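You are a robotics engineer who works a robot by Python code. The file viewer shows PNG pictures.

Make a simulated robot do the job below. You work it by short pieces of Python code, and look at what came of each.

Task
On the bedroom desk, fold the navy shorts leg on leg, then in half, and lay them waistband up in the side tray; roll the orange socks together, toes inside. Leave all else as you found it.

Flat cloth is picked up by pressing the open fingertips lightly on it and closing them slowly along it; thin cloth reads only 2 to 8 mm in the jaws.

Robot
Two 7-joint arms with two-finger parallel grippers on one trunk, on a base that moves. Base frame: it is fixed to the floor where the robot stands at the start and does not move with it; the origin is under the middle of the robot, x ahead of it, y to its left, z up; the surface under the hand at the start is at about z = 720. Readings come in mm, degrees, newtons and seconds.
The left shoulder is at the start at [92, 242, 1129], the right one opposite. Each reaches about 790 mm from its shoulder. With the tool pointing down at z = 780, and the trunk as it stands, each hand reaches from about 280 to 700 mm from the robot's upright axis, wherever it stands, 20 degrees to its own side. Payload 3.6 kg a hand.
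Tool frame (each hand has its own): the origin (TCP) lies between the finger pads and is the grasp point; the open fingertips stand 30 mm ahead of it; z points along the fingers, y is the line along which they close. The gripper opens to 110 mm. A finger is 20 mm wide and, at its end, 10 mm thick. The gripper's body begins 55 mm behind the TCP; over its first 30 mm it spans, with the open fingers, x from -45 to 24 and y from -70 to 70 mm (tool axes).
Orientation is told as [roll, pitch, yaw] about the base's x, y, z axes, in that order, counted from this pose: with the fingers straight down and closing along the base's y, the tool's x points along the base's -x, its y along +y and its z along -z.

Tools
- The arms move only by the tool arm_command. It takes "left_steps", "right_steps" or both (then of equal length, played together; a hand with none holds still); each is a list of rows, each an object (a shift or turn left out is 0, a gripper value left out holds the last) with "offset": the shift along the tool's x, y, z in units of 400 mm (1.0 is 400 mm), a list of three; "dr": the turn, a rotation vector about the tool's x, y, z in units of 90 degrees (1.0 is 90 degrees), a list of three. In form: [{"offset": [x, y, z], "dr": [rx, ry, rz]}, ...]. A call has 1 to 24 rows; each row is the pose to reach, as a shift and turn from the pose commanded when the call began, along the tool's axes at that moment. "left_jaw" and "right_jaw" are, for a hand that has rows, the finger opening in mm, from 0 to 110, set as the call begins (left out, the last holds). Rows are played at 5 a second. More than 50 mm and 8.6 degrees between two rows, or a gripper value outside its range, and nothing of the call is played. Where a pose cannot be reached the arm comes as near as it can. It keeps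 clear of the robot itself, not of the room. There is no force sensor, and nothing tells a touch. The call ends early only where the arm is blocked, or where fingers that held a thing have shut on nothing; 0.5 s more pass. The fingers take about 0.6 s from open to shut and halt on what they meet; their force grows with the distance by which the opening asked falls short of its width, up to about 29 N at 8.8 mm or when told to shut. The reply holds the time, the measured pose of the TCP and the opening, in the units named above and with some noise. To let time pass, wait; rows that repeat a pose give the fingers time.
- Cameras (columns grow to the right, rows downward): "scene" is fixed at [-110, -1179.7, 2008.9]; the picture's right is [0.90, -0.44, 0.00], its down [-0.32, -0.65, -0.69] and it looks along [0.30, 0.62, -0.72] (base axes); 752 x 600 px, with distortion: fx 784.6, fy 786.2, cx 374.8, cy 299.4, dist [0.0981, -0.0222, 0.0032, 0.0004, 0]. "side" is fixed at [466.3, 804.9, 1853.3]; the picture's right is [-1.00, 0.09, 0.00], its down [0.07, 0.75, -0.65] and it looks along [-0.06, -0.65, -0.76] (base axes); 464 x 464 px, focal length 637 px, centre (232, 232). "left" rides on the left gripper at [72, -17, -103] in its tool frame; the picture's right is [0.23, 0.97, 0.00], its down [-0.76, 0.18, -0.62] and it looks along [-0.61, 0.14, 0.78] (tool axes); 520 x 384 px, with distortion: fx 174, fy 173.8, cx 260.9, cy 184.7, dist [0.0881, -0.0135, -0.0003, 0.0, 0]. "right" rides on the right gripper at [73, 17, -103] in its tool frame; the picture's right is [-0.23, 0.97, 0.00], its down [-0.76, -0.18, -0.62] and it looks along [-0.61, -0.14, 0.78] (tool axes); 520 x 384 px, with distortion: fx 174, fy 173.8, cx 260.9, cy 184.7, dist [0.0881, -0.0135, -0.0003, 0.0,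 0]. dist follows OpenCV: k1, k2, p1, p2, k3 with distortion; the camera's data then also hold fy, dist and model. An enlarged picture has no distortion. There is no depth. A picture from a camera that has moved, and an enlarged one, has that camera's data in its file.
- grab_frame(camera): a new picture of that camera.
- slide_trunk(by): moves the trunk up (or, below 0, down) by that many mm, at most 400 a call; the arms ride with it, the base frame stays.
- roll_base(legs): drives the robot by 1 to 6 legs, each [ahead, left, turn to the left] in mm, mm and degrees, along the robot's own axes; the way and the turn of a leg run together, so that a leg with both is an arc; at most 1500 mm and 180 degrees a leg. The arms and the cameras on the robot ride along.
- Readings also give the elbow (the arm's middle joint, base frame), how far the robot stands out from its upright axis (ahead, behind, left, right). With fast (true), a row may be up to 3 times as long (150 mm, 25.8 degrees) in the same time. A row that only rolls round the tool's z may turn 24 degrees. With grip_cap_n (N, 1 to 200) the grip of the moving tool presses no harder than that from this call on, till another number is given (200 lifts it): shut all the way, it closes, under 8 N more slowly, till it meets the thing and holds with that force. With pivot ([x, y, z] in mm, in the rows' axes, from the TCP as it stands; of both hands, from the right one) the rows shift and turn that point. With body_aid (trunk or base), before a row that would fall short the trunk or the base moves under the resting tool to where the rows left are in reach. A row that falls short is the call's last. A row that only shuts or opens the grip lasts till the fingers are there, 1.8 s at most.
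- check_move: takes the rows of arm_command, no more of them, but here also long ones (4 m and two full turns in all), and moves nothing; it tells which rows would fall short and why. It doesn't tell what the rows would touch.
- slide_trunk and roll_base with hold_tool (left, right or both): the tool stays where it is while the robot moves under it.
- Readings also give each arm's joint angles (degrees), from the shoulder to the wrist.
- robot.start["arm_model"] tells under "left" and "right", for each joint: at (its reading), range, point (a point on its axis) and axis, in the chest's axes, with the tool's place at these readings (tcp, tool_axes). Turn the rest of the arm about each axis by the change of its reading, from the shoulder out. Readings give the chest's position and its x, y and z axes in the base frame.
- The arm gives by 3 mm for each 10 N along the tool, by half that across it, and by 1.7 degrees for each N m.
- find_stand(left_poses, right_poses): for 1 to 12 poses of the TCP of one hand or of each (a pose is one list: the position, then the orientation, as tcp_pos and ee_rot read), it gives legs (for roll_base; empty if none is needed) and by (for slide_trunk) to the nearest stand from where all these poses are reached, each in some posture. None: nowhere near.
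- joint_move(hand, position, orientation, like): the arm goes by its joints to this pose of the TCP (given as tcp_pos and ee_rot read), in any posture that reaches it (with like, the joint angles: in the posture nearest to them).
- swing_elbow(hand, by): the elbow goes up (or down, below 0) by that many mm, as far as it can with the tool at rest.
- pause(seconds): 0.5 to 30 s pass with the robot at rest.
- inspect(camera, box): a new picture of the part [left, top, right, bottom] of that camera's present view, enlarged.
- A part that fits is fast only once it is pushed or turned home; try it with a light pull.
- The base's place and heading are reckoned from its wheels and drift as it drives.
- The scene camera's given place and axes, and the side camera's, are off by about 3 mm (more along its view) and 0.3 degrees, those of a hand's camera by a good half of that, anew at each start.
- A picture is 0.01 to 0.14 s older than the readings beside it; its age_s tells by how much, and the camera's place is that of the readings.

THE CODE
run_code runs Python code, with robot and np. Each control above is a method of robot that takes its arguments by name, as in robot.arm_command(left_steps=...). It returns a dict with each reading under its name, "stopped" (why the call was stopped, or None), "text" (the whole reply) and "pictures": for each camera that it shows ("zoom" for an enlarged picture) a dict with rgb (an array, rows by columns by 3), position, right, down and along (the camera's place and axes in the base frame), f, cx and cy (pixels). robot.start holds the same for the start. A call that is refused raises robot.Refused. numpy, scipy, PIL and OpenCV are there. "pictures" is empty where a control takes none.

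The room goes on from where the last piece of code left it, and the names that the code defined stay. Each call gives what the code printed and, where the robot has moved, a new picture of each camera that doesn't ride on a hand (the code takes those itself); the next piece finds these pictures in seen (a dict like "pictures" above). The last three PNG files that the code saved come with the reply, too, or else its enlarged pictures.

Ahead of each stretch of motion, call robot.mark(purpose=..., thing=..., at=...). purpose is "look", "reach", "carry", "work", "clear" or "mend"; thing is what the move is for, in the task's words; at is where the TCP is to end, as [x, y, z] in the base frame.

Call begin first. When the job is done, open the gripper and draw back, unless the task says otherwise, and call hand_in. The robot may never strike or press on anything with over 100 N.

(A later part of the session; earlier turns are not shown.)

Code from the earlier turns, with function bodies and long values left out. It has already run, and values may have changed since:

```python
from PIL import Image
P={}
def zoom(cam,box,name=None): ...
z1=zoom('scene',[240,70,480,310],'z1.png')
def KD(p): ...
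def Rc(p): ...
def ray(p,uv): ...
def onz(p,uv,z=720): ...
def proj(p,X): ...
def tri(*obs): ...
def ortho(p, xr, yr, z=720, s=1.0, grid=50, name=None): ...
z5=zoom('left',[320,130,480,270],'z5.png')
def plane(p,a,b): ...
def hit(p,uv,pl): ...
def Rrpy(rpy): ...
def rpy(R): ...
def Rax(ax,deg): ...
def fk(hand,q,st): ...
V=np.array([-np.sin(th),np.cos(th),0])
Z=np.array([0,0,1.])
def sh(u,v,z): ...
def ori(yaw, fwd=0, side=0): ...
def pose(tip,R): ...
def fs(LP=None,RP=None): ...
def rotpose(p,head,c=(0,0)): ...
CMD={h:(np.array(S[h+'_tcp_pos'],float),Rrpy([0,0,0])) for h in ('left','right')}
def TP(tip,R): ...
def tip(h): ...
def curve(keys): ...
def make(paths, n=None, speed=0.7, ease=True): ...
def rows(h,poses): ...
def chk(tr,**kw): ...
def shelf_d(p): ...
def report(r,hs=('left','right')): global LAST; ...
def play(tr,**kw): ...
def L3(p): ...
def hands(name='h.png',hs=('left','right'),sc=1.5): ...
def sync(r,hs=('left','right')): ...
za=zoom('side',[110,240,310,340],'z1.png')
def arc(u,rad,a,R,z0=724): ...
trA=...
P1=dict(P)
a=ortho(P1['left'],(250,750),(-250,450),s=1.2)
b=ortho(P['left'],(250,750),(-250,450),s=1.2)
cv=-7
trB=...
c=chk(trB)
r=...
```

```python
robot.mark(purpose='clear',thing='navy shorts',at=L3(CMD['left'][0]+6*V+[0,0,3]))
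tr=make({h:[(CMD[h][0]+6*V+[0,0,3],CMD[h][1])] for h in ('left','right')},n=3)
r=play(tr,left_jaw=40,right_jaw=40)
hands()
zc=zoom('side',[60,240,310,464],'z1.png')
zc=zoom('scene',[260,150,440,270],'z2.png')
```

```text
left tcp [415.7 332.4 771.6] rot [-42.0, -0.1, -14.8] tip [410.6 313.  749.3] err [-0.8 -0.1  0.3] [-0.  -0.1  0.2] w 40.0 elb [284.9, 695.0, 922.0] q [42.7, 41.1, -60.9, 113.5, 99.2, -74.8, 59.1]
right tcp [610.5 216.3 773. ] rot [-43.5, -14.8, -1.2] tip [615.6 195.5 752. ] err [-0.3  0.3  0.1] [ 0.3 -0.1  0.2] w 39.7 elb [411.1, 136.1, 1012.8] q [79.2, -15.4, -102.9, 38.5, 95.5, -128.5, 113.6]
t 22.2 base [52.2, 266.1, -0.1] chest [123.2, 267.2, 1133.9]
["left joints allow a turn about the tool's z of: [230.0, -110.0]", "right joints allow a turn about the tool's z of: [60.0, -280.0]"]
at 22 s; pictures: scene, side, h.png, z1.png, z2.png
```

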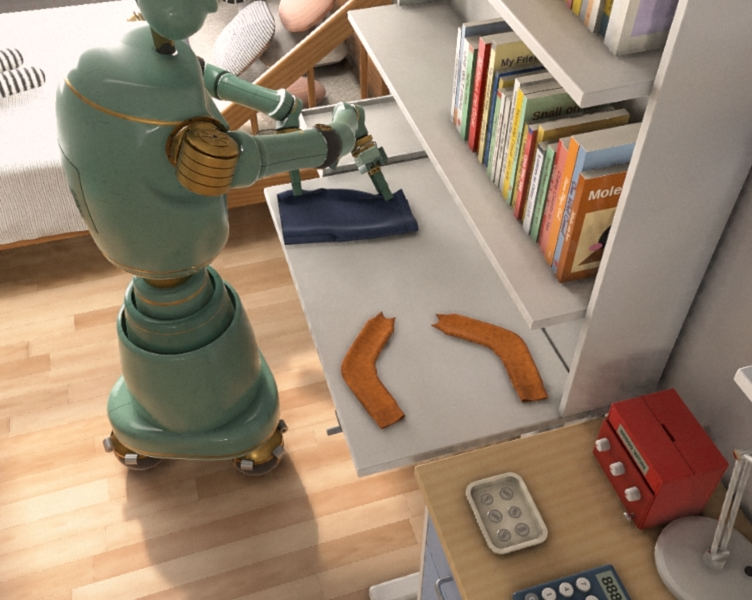

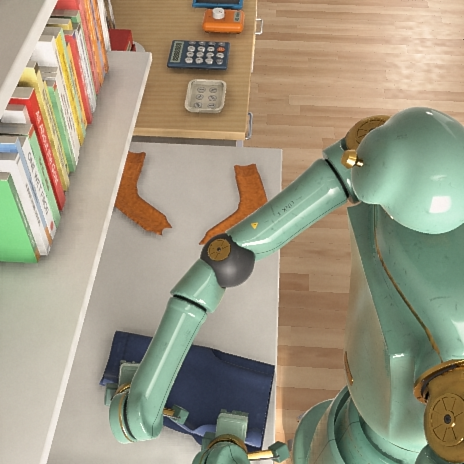

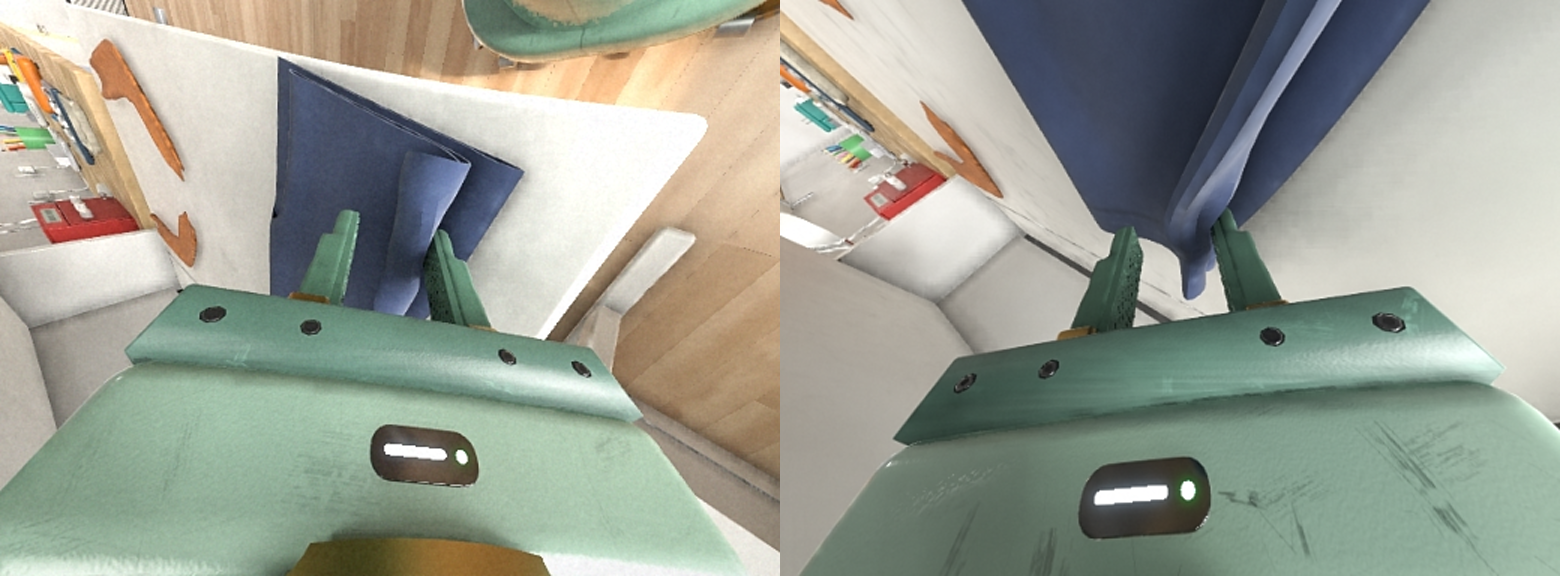

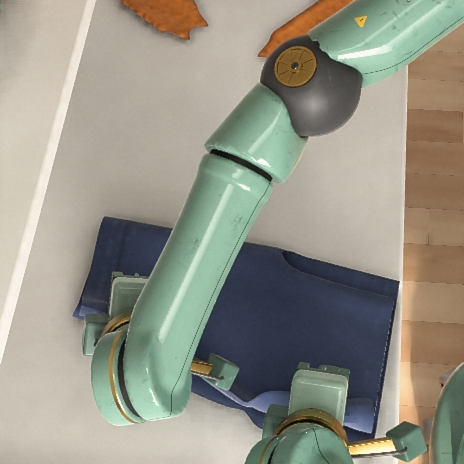

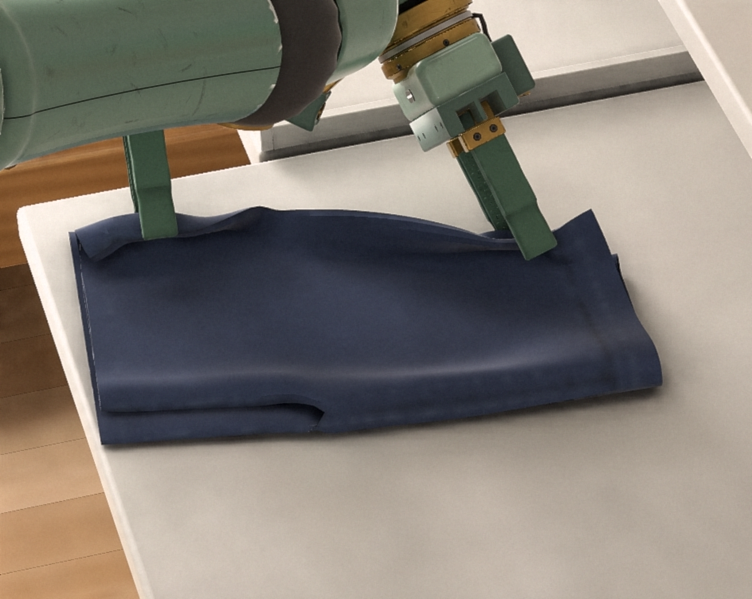

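```python
tr=make({'left':[TP(sh(55,190,742),ori(-15,0,-14))],'right':[TP(sh(283,130,752),ori(-15,20,-14))]},n=6)
c=chk(tr)
if 'every row is in reach' in c['text']:
    robot.mark(purpose='clear',thing='navy shorts',at=L3(tr['left'][-1][0]))
    r=play(tr,left_jaw=68,right_jaw=68)
    hands()
    zc=zoom('side',[60,240,310,464],'z1.png')
    zc=zoom('scene',[260,150,440,270],'z2.png')
```

```text
every row is in reach
left tcp [418.4 342.6 771.3] rot [-14.3, 0.0, -15.0] tip [416.5 335.4 742.2] err [-0.8  0.3  0.2] [-0.3  0.1 -0. ] w 67.8 elb [342.9, 663.1, 945.0] q [57.2, 34.8, -75.1, 118.5, 90.4, -99.9, 92.6]
right tcp [614.2 228.  779.2] rot [-14.6, -19.3, -9.9] tip [622.4 218.9 751.8] err [ 0.3  0.4 -0.2] [0.3 0.  0.2] w 67.8 elb [436.0, 34.0, 1021.1] q [81.5, 3.7, -94.5, 70.2, 86.6, -109.0, 118.8]
t 24.0 base [52.2, 266.1, -0.1] chest [123.3, 267.1, 1133.9]
["left joints allow a turn about the tool's z of: [260.0, -80.0]", "right joints allow a turn about the tool's z of: [50.0, -290.0]"]
at 24 s; pictures: scene, side, h.png, z1.png, z2.png
```

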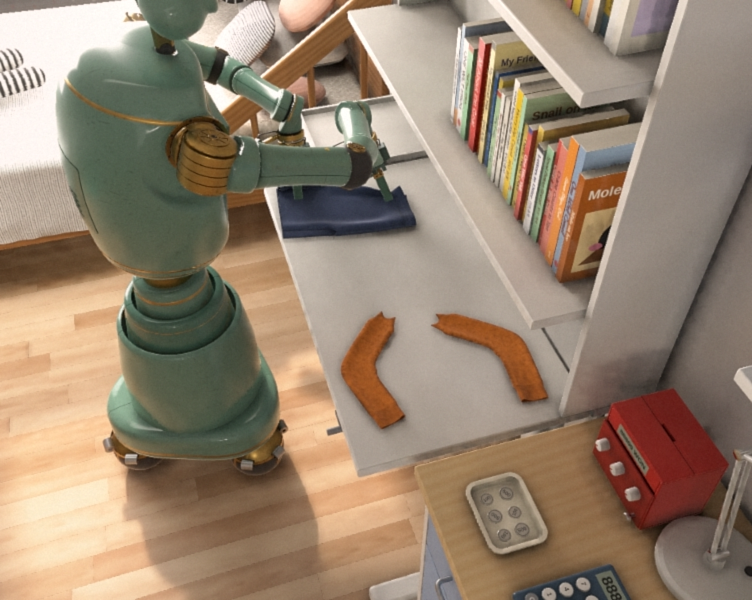

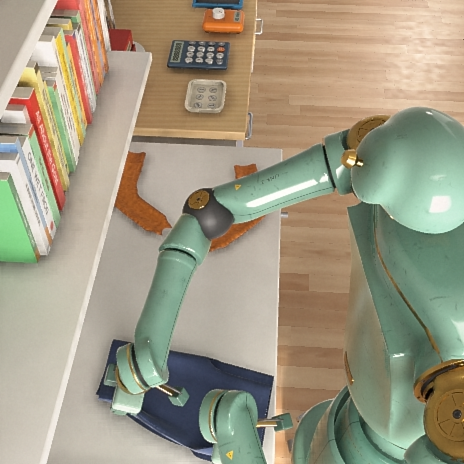

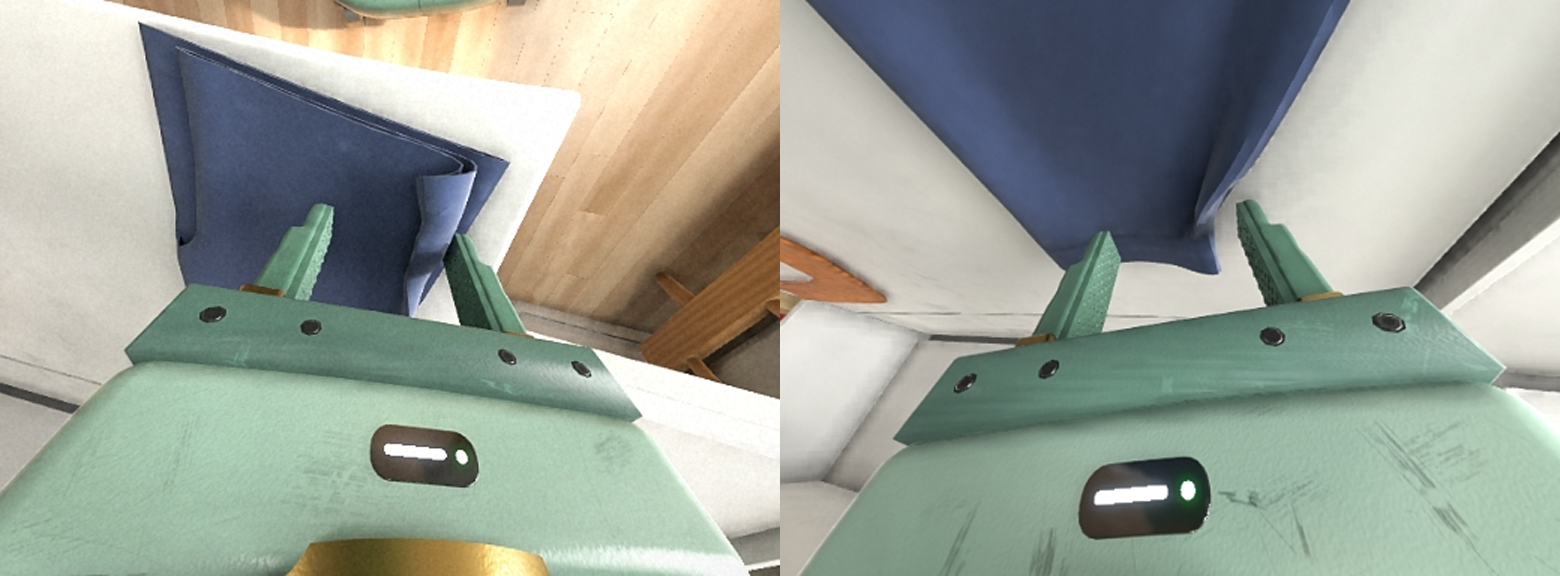

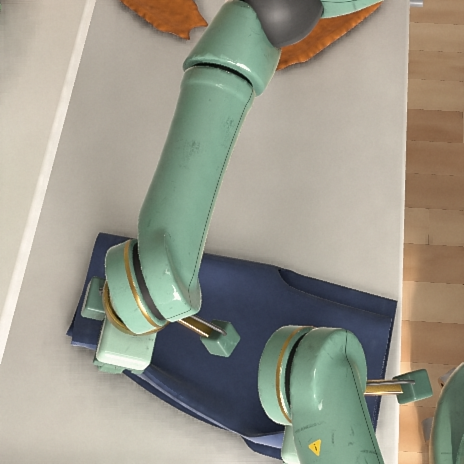

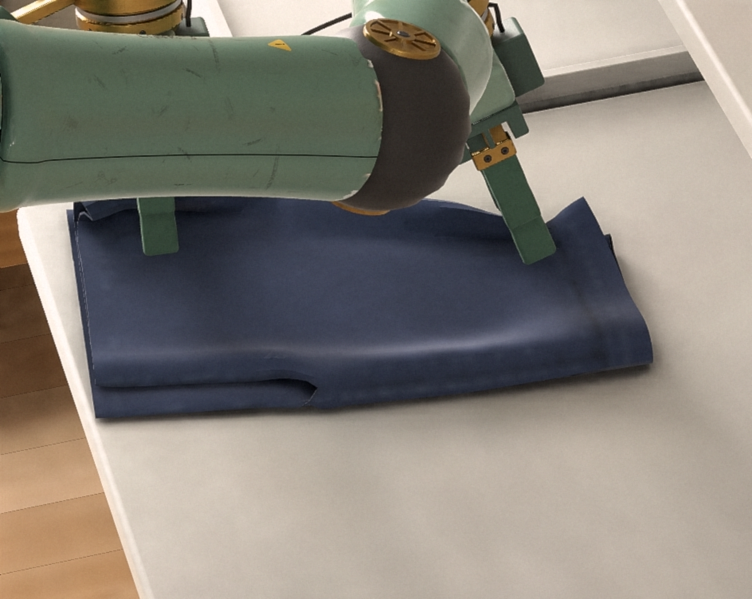

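```python
tr=make({'left':[TP(sh(55,186,754),ori(-15,0,6)),TP(sh(52,200,756),ori(-15,0,14)),TP(sh(50,208,757),ori(-15,0,16))],
         'right':[TP(sh(268,130,800),ori(-15,20,-10)),TP(sh(230,30,860),ori(-12,14,-3)),TP([450,0,870],ori(-9,5,0))]},n=12)
c=chk(tr)
if 'every row is in reach' in c['text']:
    robot.mark(purpose='clear',thing='navy shorts',at=L3(tr['left'][-1][0]))
    r=play(tr)
    hands()
    zc=zoom('side',[60,240,310,464],'z1.png')
    zc=zoom('scene',[260,150,440,270],'z2.png')
```

```text
every row is in reach
left tcp [414.2 346.2 786.7] rot [16.0, -0.1, -15.1] tip [416.4 354.2 757.9] err [-0.8  0.2  0.9] [-0.  -0.1 -0.1] w 67.8 elb [417.1, 582.9, 999.1] q [76.5, 19.1, -97.1, 115.4, 106.5, -128.9, 129.6]
right tcp [446.7   1.2 900. ] rot [0.0, -5.3, -9.1] tip [4.494e+02 8.000e-01 8.701e+02] err [-0.7  0.8  0.1] [-0.  -0.3 -0.1] w 67.8 elb [288.9, -250.1, 1097.0] q [87.2, 66.6, -83.0, 133.8, 110.4, -106.8, 110.0]
t 27.0 base [52.2, 266.1, -0.1] chest [123.1, 266.9, 1134.1]
["left joints allow a turn about the tool's z of: [310.0, -40.0]", "right joints allow a turn about the tool's z of: [60.0, -290.0]"]
at 27 s; pictures: scene, side, h.png, z1.png, z2.png
```

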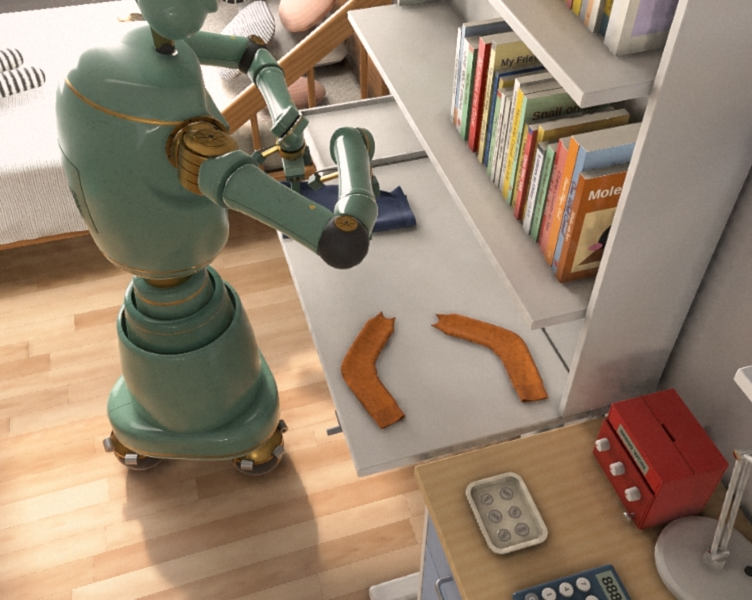

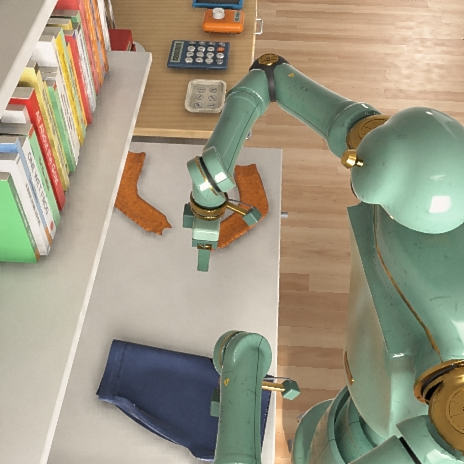

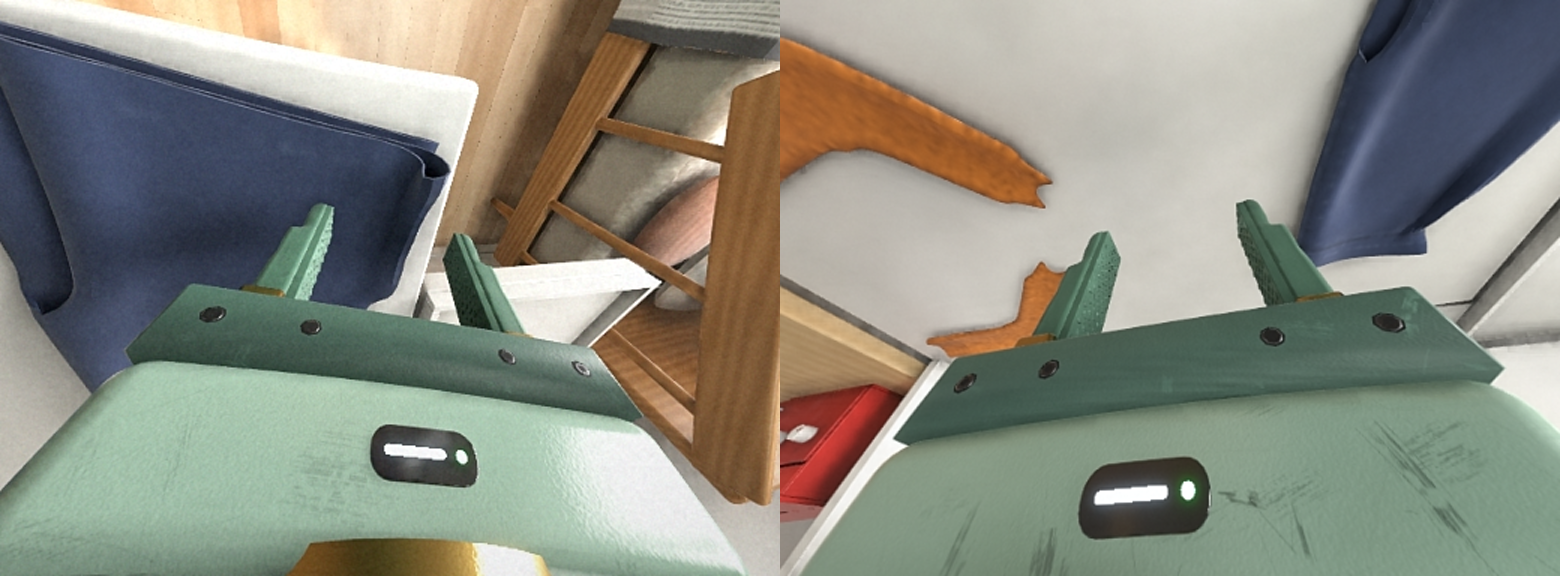

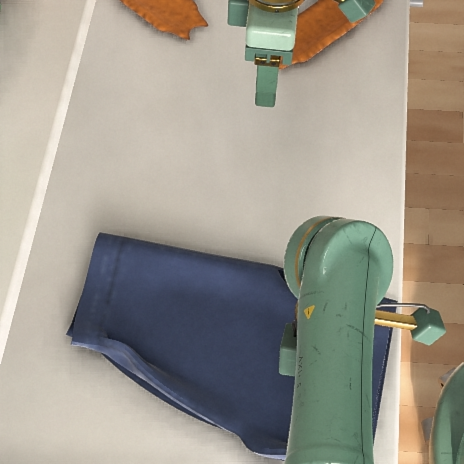

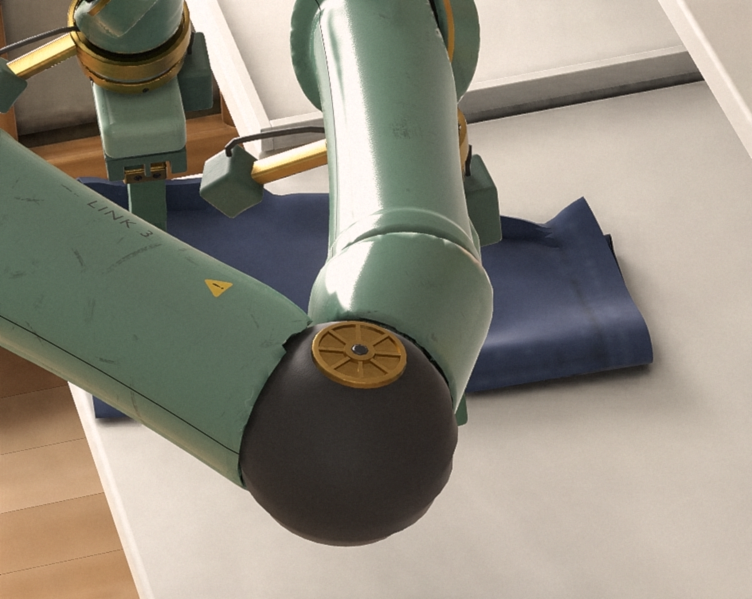

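```python
zl=zoom('left',[230,70,330,210],'z1.png')
zs=zoom('side',[60,240,310,464])
a=ortho(zs,(280,730),(50,450),z=730,s=2);b=ortho(P['left'],(280,730),(50,450),z=730,s=2)
Image.fromarray(np.hstack([a,b])).save('o.png')
```

```text
at 27 s; pictures: z1.png, o.png
```

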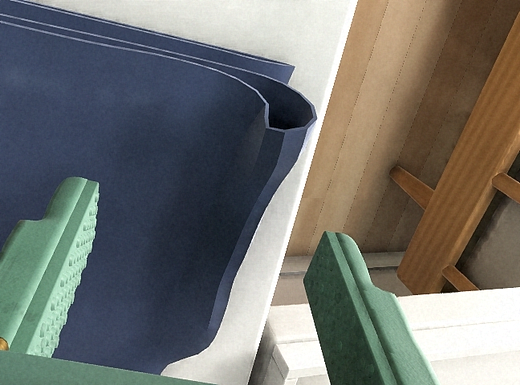

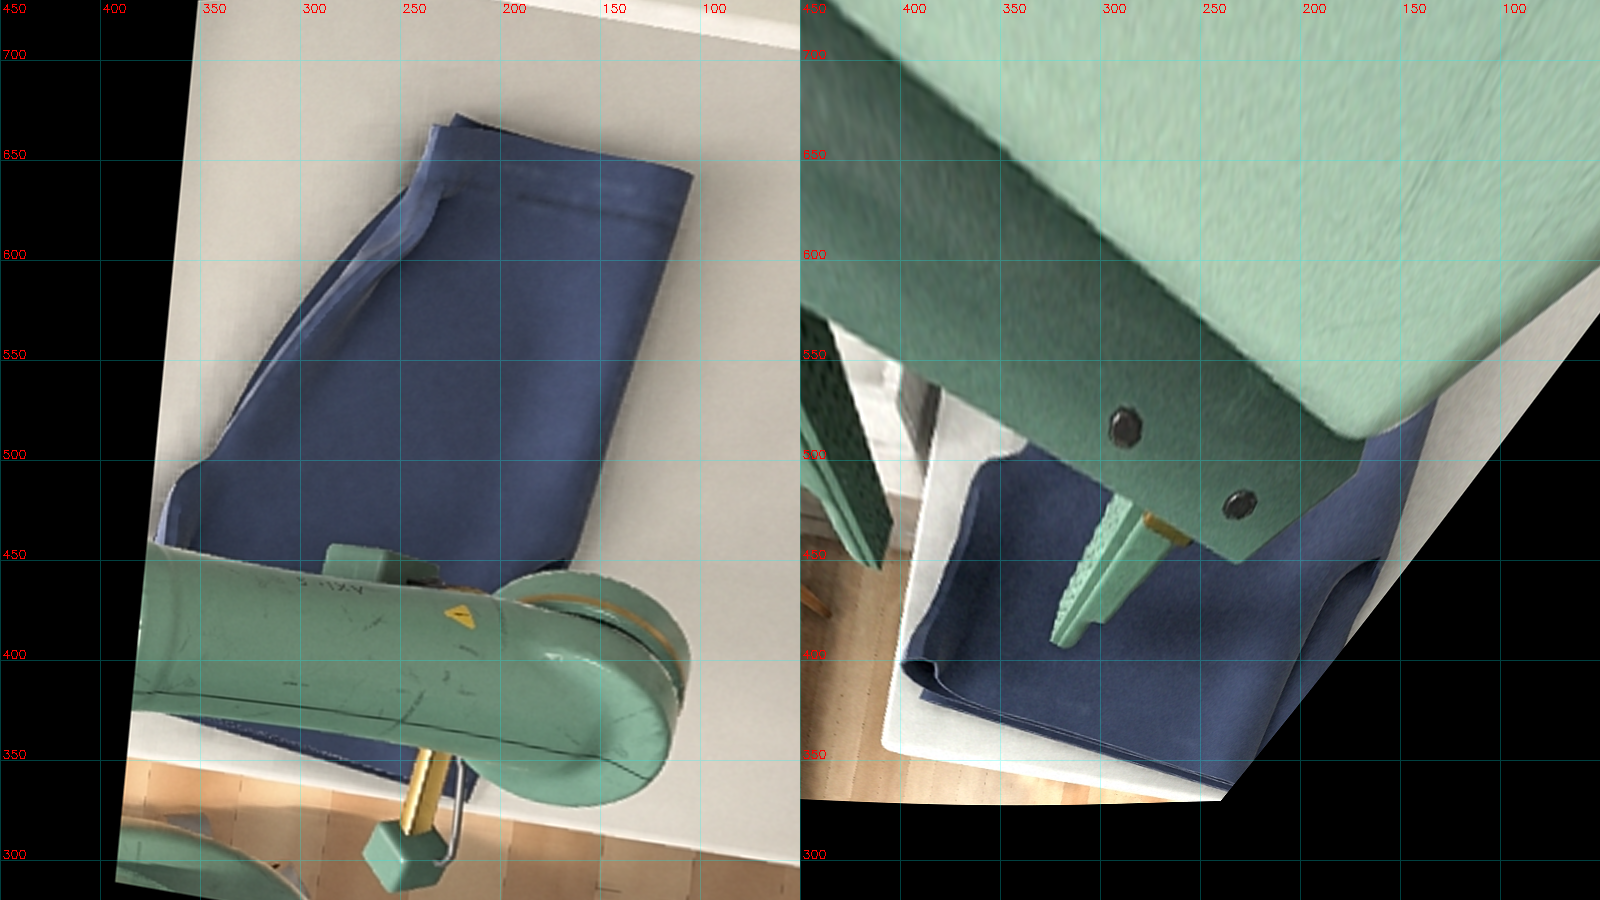

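```python
sync(r)
a2=np.radians(-16); U2=np.array([np.cos(a2),np.sin(a2),0]); V2=np.array([-np.sin(a2),np.cos(a2),0])
def s2(u,v,z): return u*U2+v*V2+z*Z
def oriX(yaw,fwd,extra=-90): return ori(yaw,fwd)@Rax([0,0,1],-extra)
RM=oriX(-16,0); print(rpy(RM))
tr=make({'left':[TP([430,335,795],ori(-35,0,10)),TP(s2(415,385,795),ori(-88,0,1)),TP(s2(424,370,762),RM)]},n=16)
c=chk(tr)
if 'every row is in reach' in c['text']:
    robot.mark(purpose='reach',thing='navy shorts (middle crease)',at=L3(s2(424,370,757)))
    r=play(tr,left_jaw=80)
    hands(hs=('left',),sc=2)
    b=ortho(P['left'],(280,730),(50,450),z=729,s=2,name='o.png')
```

```text
[   0.    0. -106.]
every row is in reach
left tcp [509.3 238.3 791.5] rot [-0.1, 0.0, -106.0] tip [509.2 238.3 761.5] err [-0.3 -0.5 -0.5] [0.  0.1 0. ] w 80.0 elb [393.0, 500.0, 942.1] q [62.6, 3.5, -68.5, 86.0, 94.3, -127.4, 9.7]
t 30.6 base [52.2, 266.1, -0.1] chest [123.3, 266.8, 1133.7]
["left joints allow a turn about the tool's z of: [180.0, -160.0]"]
at 31 s; pictures: scene, side, h.png, o.png
```

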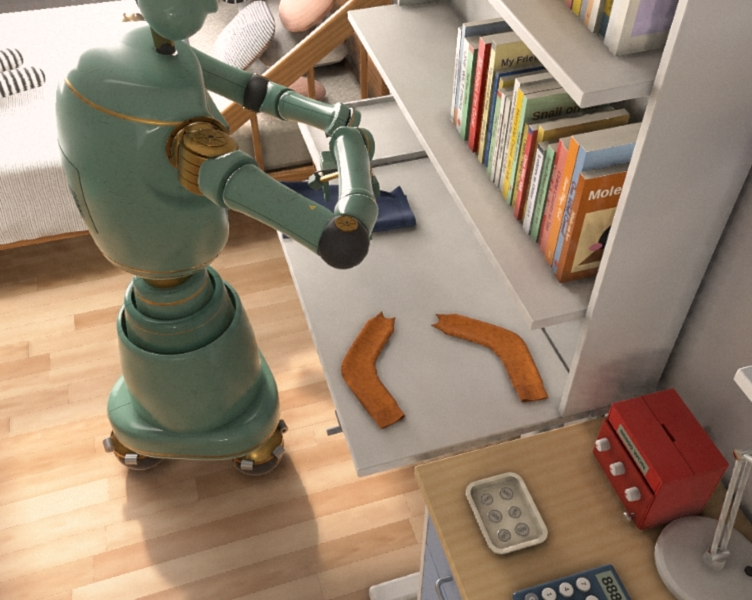

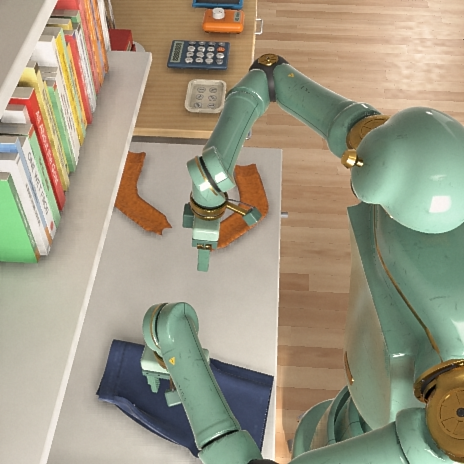

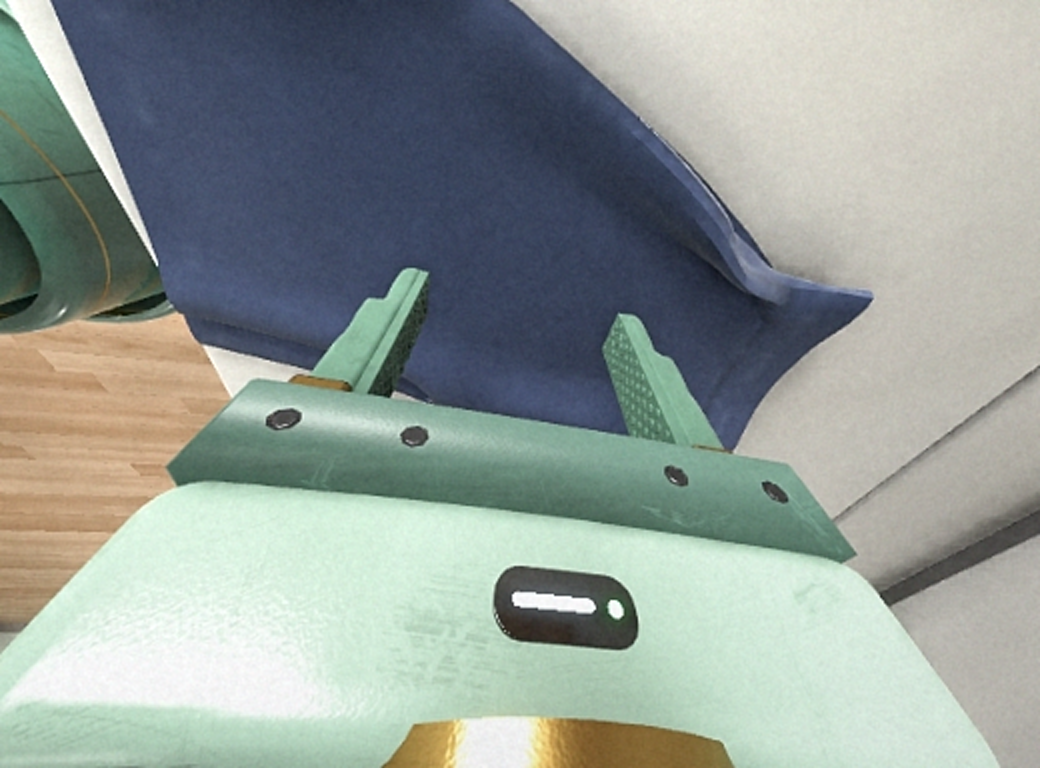

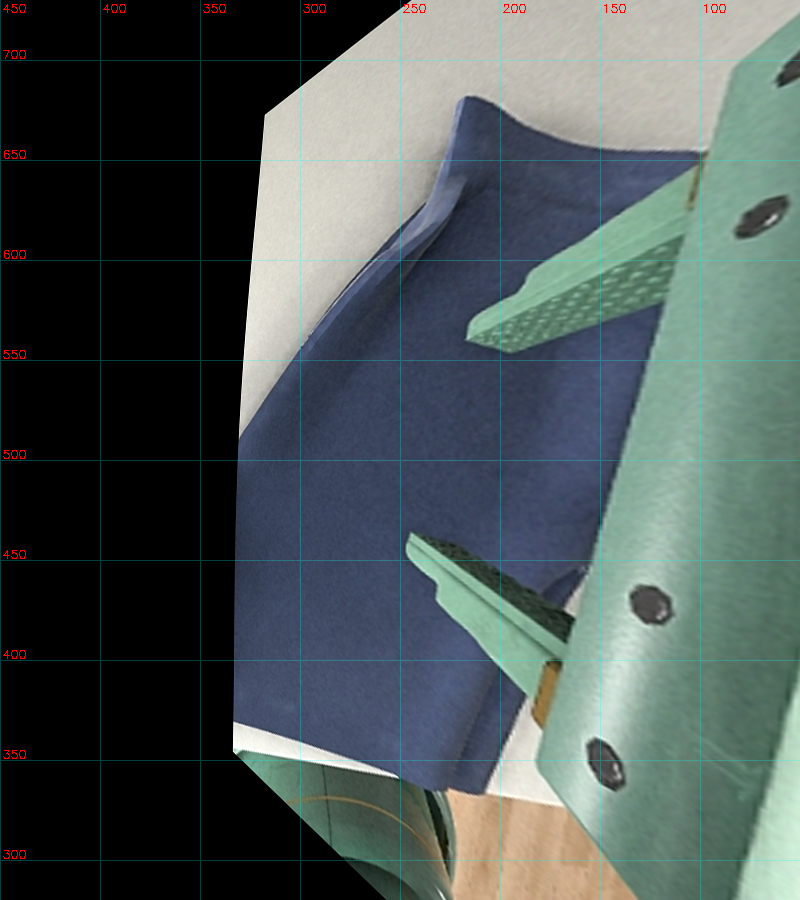

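```python
gM=s2(424,370,725.5)
robot.mark(purpose='reach',thing='navy shorts (middle crease)',at=L3(gM+[0,0,30]))
r=play(make({'left':[TP(gM,RM)]},n=5))
hands(hs=('left',),sc=2)
```

```text
left tcp [509.9 238.1 756.8] rot [0.0, 0.0, -106.0] tip [509.9 238.1 726.8] err [ 0.3 -0.7  1.3] [ 0.  0. -0.] w 80.0 elb [381.0, 497.1, 927.1] q [59.1, 2.8, -68.8, 82.0, 86.8, -121.4, 3.3]
t 31.9 base [52.2, 266.1, -0.1] chest [122.8, 266.9, 1133.9]
["left joints allow a turn about the tool's z of: [170.0, -170.0]"]
at 32 s; pictures: scene, side, h.png
```

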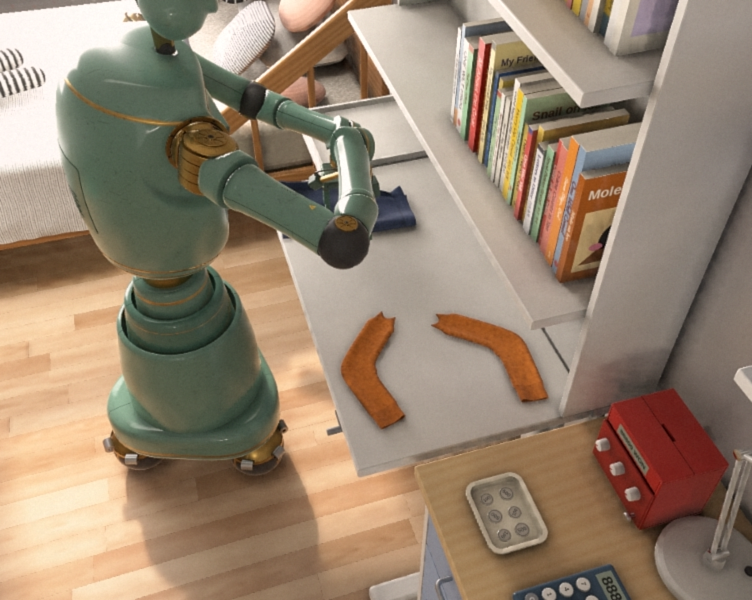

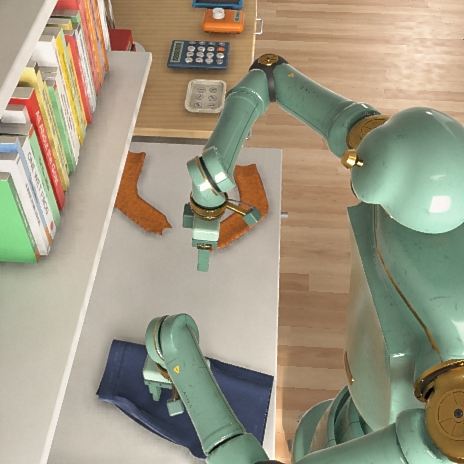

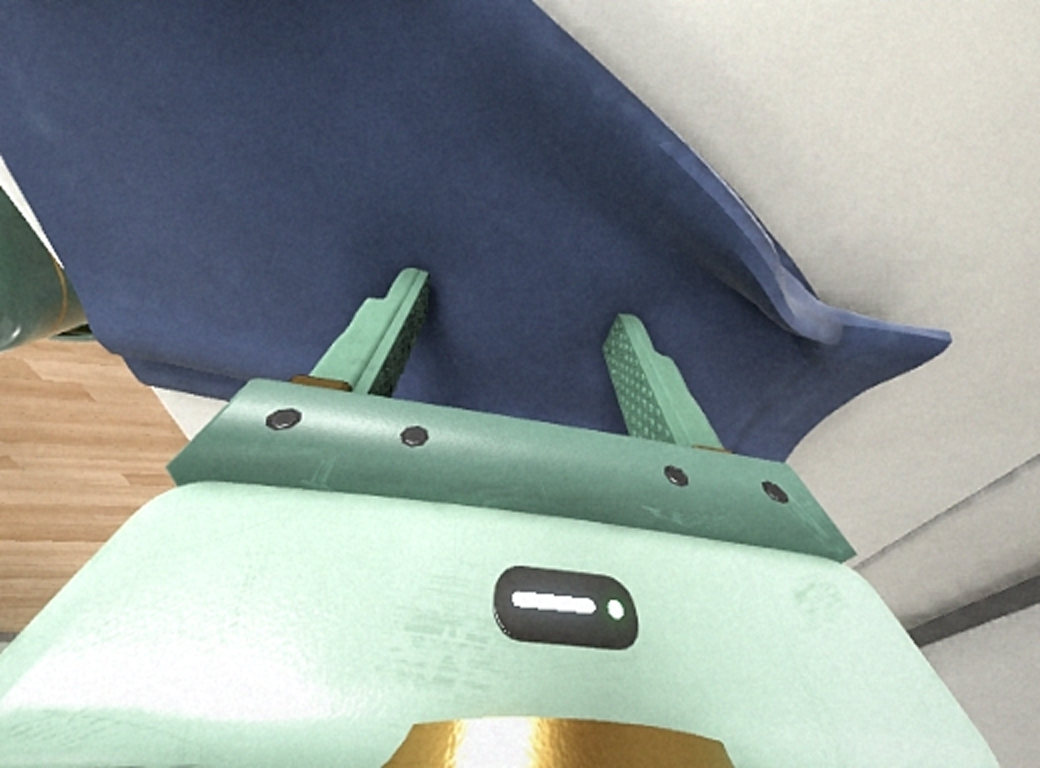

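```python
robot.mark(purpose='work',thing='navy shorts (fold in half)',at=L3(gM+[0,0,29]))
r=play(make({'left':[TP(gM+[0,0,-1],RM)]},n=2),left_jaw=0,grip_cap_n=7)
hands(hs=('left',),sc=2)
zs=zoom('side',[60,240,310,464],'z1.png')
```

```text
left tcp [509.5 238.5 756.8] rot [0.2, -0.1, -106.1] tip [509.6 238.4 726.8] err [-0.1 -0.3  2.3] [-0.2 -0.2 -0.1] w 15.7 elb [381.0, 497.9, 926.9] q [59.1, 3.0, -68.9, 82.3, 86.7, -121.2, 3.2]
t 37.4 base [52.2, 266.1, -0.1] chest [122.8, 266.8, 1133.8]
["left joints allow a turn about the tool's z of: [170.0, -170.0]"]
at 37 s; pictures: scene, side, h.png, z1.png
```

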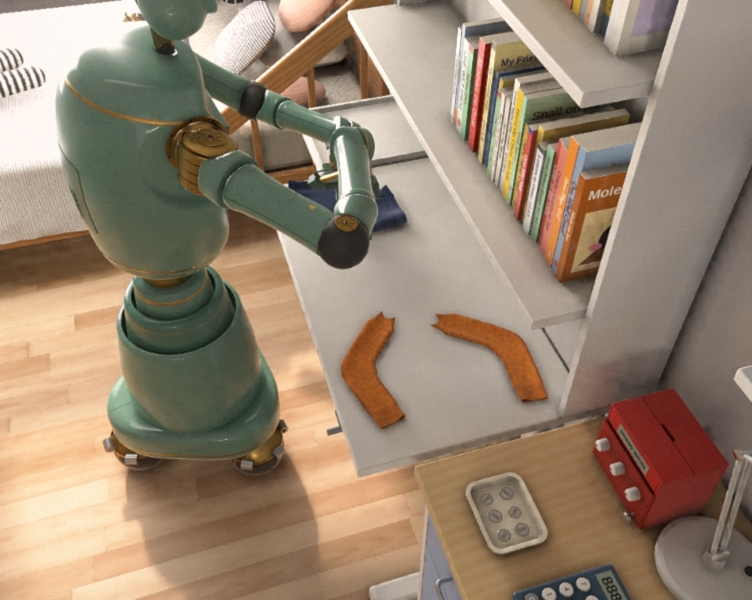

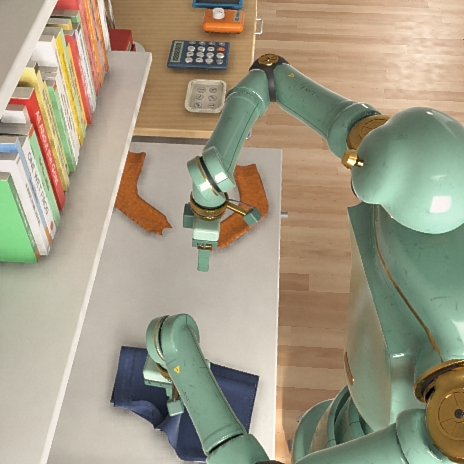

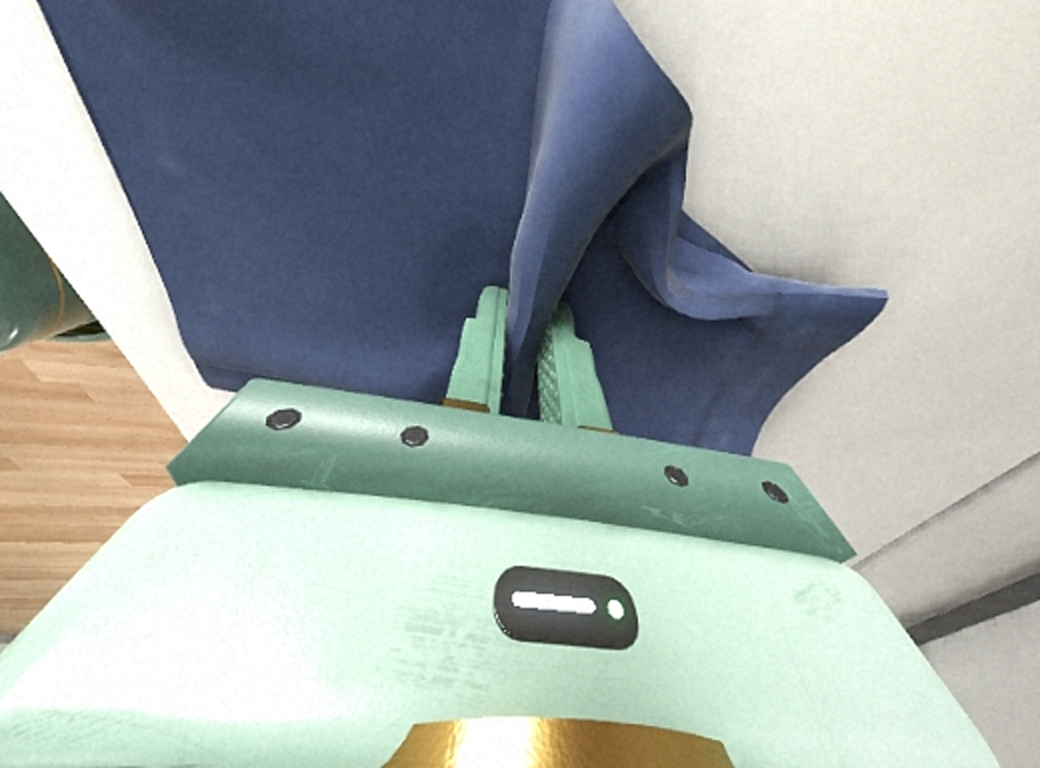

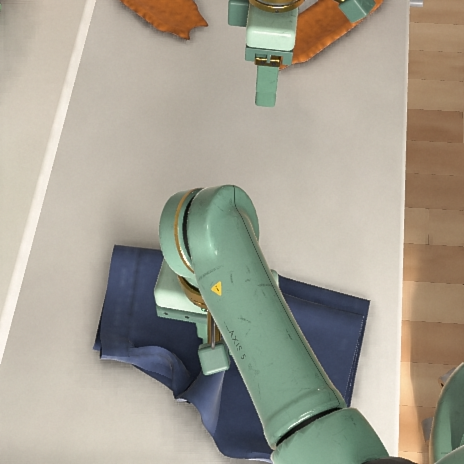

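```python
tr=make({'left':[TP(gM+[0,0,160],RM)]},n=10)
tr['left']=[TP(gM+[0,0,0.5],RM),TP(gM+[0,0,2],RM)]+tr['left']
robot.mark(purpose='work',thing='navy shorts (fold in half)',at=L3(tr['left'][-1][0]))
r=play(tr,left_jaw=0,grip_cap_n=25)
hands()
zs=zoom('side',[60,240,310,464],'z1.png')
zc=zoom('scene',[260,80,440,240],'z2.png')
```

```text
left tcp [510.5 238.8 915.2] rot [-0.2, 0.2, -106.0] tip [510.4 238.9 885.2] err [ 0.9  0.  -0.3] [0.2 0.1 0. ] w 7.0 elb [440.9, 509.3, 1033.0] q [81.8, 5.2, -71.4, 92.6, 121.6, -136.2, 26.5]
t 40.1 base [52.2, 266.1, -0.1] chest [123.6, 266.7, 1133.1]
["left joints allow a turn about the tool's z of: [210.0, -200.0]"]
at 41 s; pictures: scene, side, h.png, z1.png, z2.png
```

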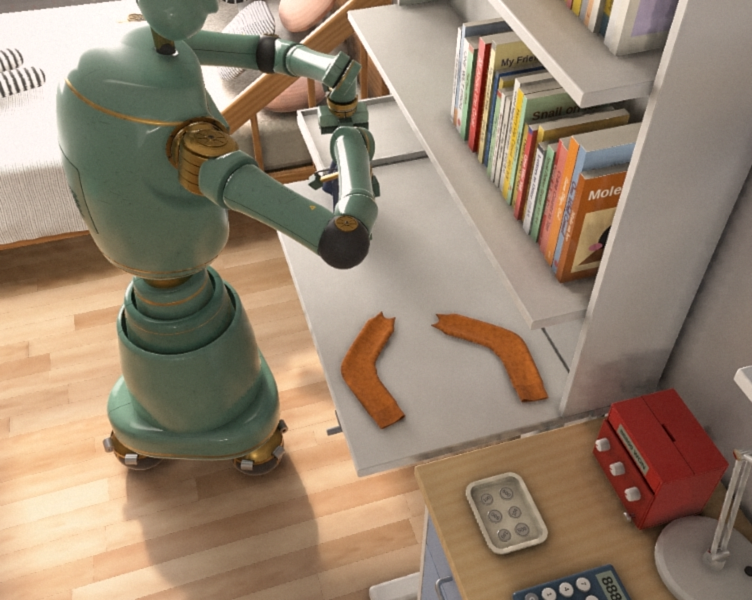

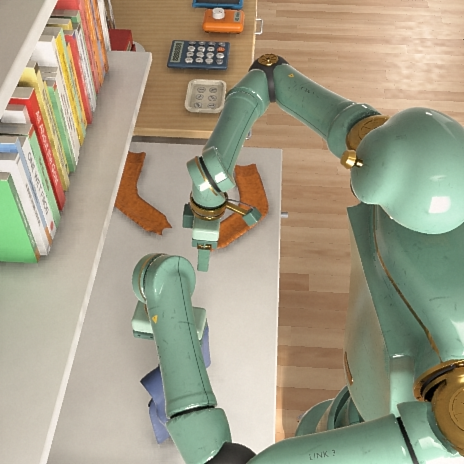

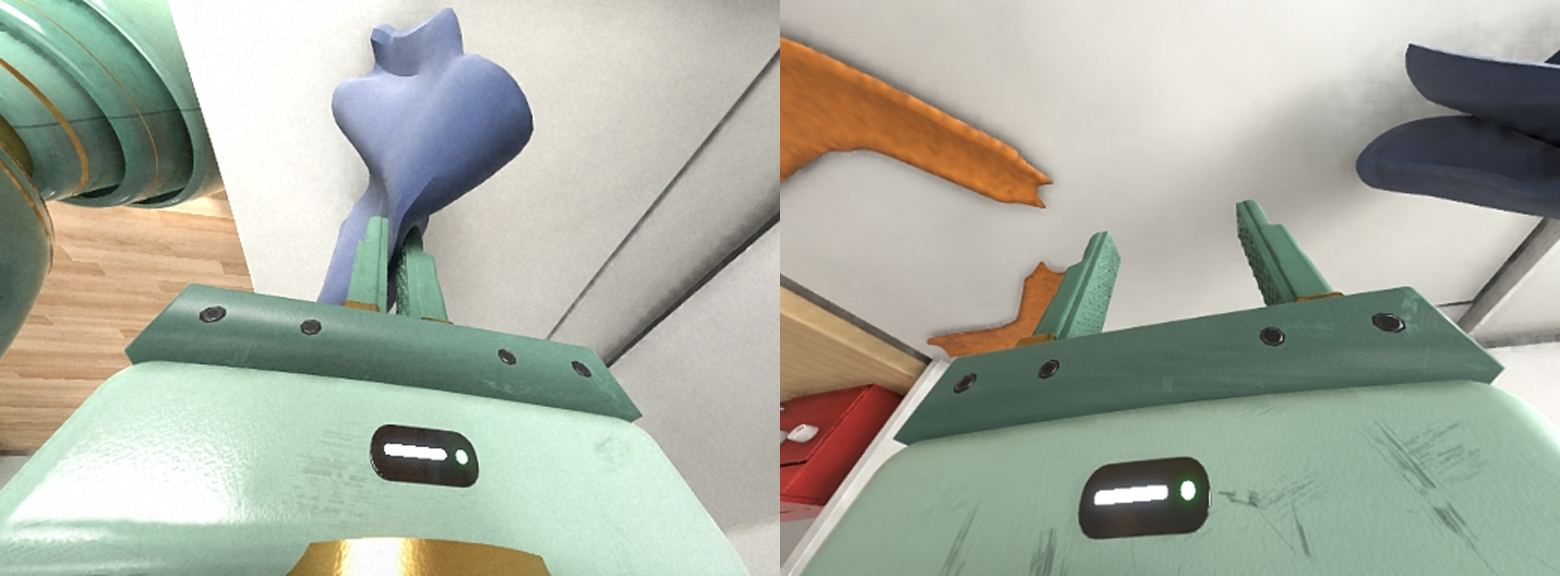

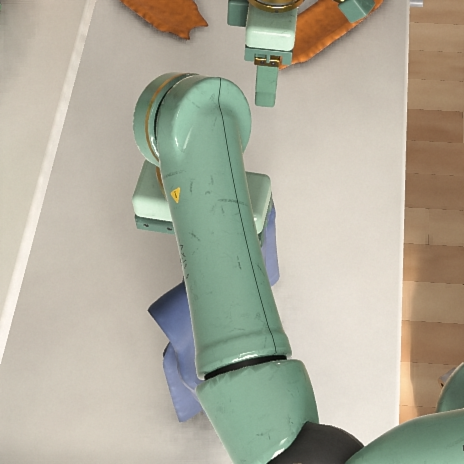

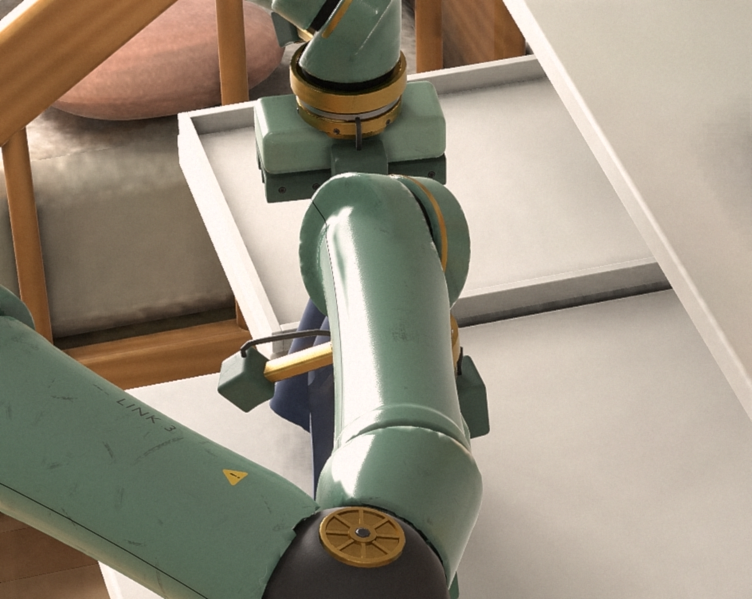

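```python
print(za['f'],za['cx'],za['cy'])
zt=zc
for k,uv in {'outFL':(178,113),'inFL':(192,118),'inFR':(283,331),'outFR':(274,342),'leftrim_in_far':(537,60),'rightrim_in_far':(656,260)}.items():
    print(k,onz(zt,uv,738).round(1))
print('desk corner',onz(z1,(136,294),720))
print('left cam outFL',onz(z5,(400,251),738))
```

```text
1478.8 283.0 97.4
outFL [550.6 686.8 738. ]
inFL [557.7 675.7 738. ]
inFR [513.3 398.7 738. ]
outFR [502.5 389.8 738. ]
leftrim_in_far [832.5 632.4 738. ]
rightrim_in_far [789.9 357.8 738. ]
desk corner [345.10107131 413.7257468  720.        ]
left cam outFL [568.72564077 683.85832336 738.        ]
at 41 s; pictures: none, as the robot has not moved
```

```python
sync(r,('left',))
a3=np.radians(-9); TU=np.array([np.cos(a3),np.sin(a3),0]); TV=np.array([-np.sin(a3),np.cos(a3),0]); T0=np.array([549.,539,0])
def ty(u,v,z): return T0+u*TU+v*TV+z*Z
trC=make({'left':[TP([545,330,908],oriX(-14,20)),TP(ty(45,-90,908),oriX(-11,42)),TP(ty(110,-18,893),oriX(-9,57)),TP(ty(170,-8,868),oriX(-9,65))]},n=18)
c=chk(trC)
full={'left':[trC['left'][-1],TP(ty(150,-8,830),oriX(-9,64)),TP(ty(100,-8,770),oriX(-9,60)),TP(ty(65,-8,742),oriX(-9,55))]}
chk({'left':trC['left'][1::2]+full['left'][1:]})
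if 'every row is in reach' in c['text']:
    robot.mark(purpose='carry',thing='navy shorts',at=L3(trC['left'][-1][0]))
    r=play(trC)
    hands(hs=('left',),sc=2)
    zc=zoom('scene',[260,60,440,220],'z2.png')
```

```text
every row is in reach
every row is in reach
left tcp [687.9 509.2 878.6] rot [64.9, -0.2, -99.1] tip [714.7 504.9 865.9] err [-0.9  0.4 -2.1] [-0.2  0.1 -0.1] w 7.0 elb [282.1, 703.0, 926.9] q [41.0, 41.8, -39.5, 105.0, 25.1, -53.9, -31.5]
t 46.0 base [52.2, 266.1, -0.1] chest [123.9, 266.9, 1133.0]
["left joints allow a turn about the tool's z of: [230.0, -170.0]"]
at 47 s; pictures: scene, side, h.png, z2.png
```

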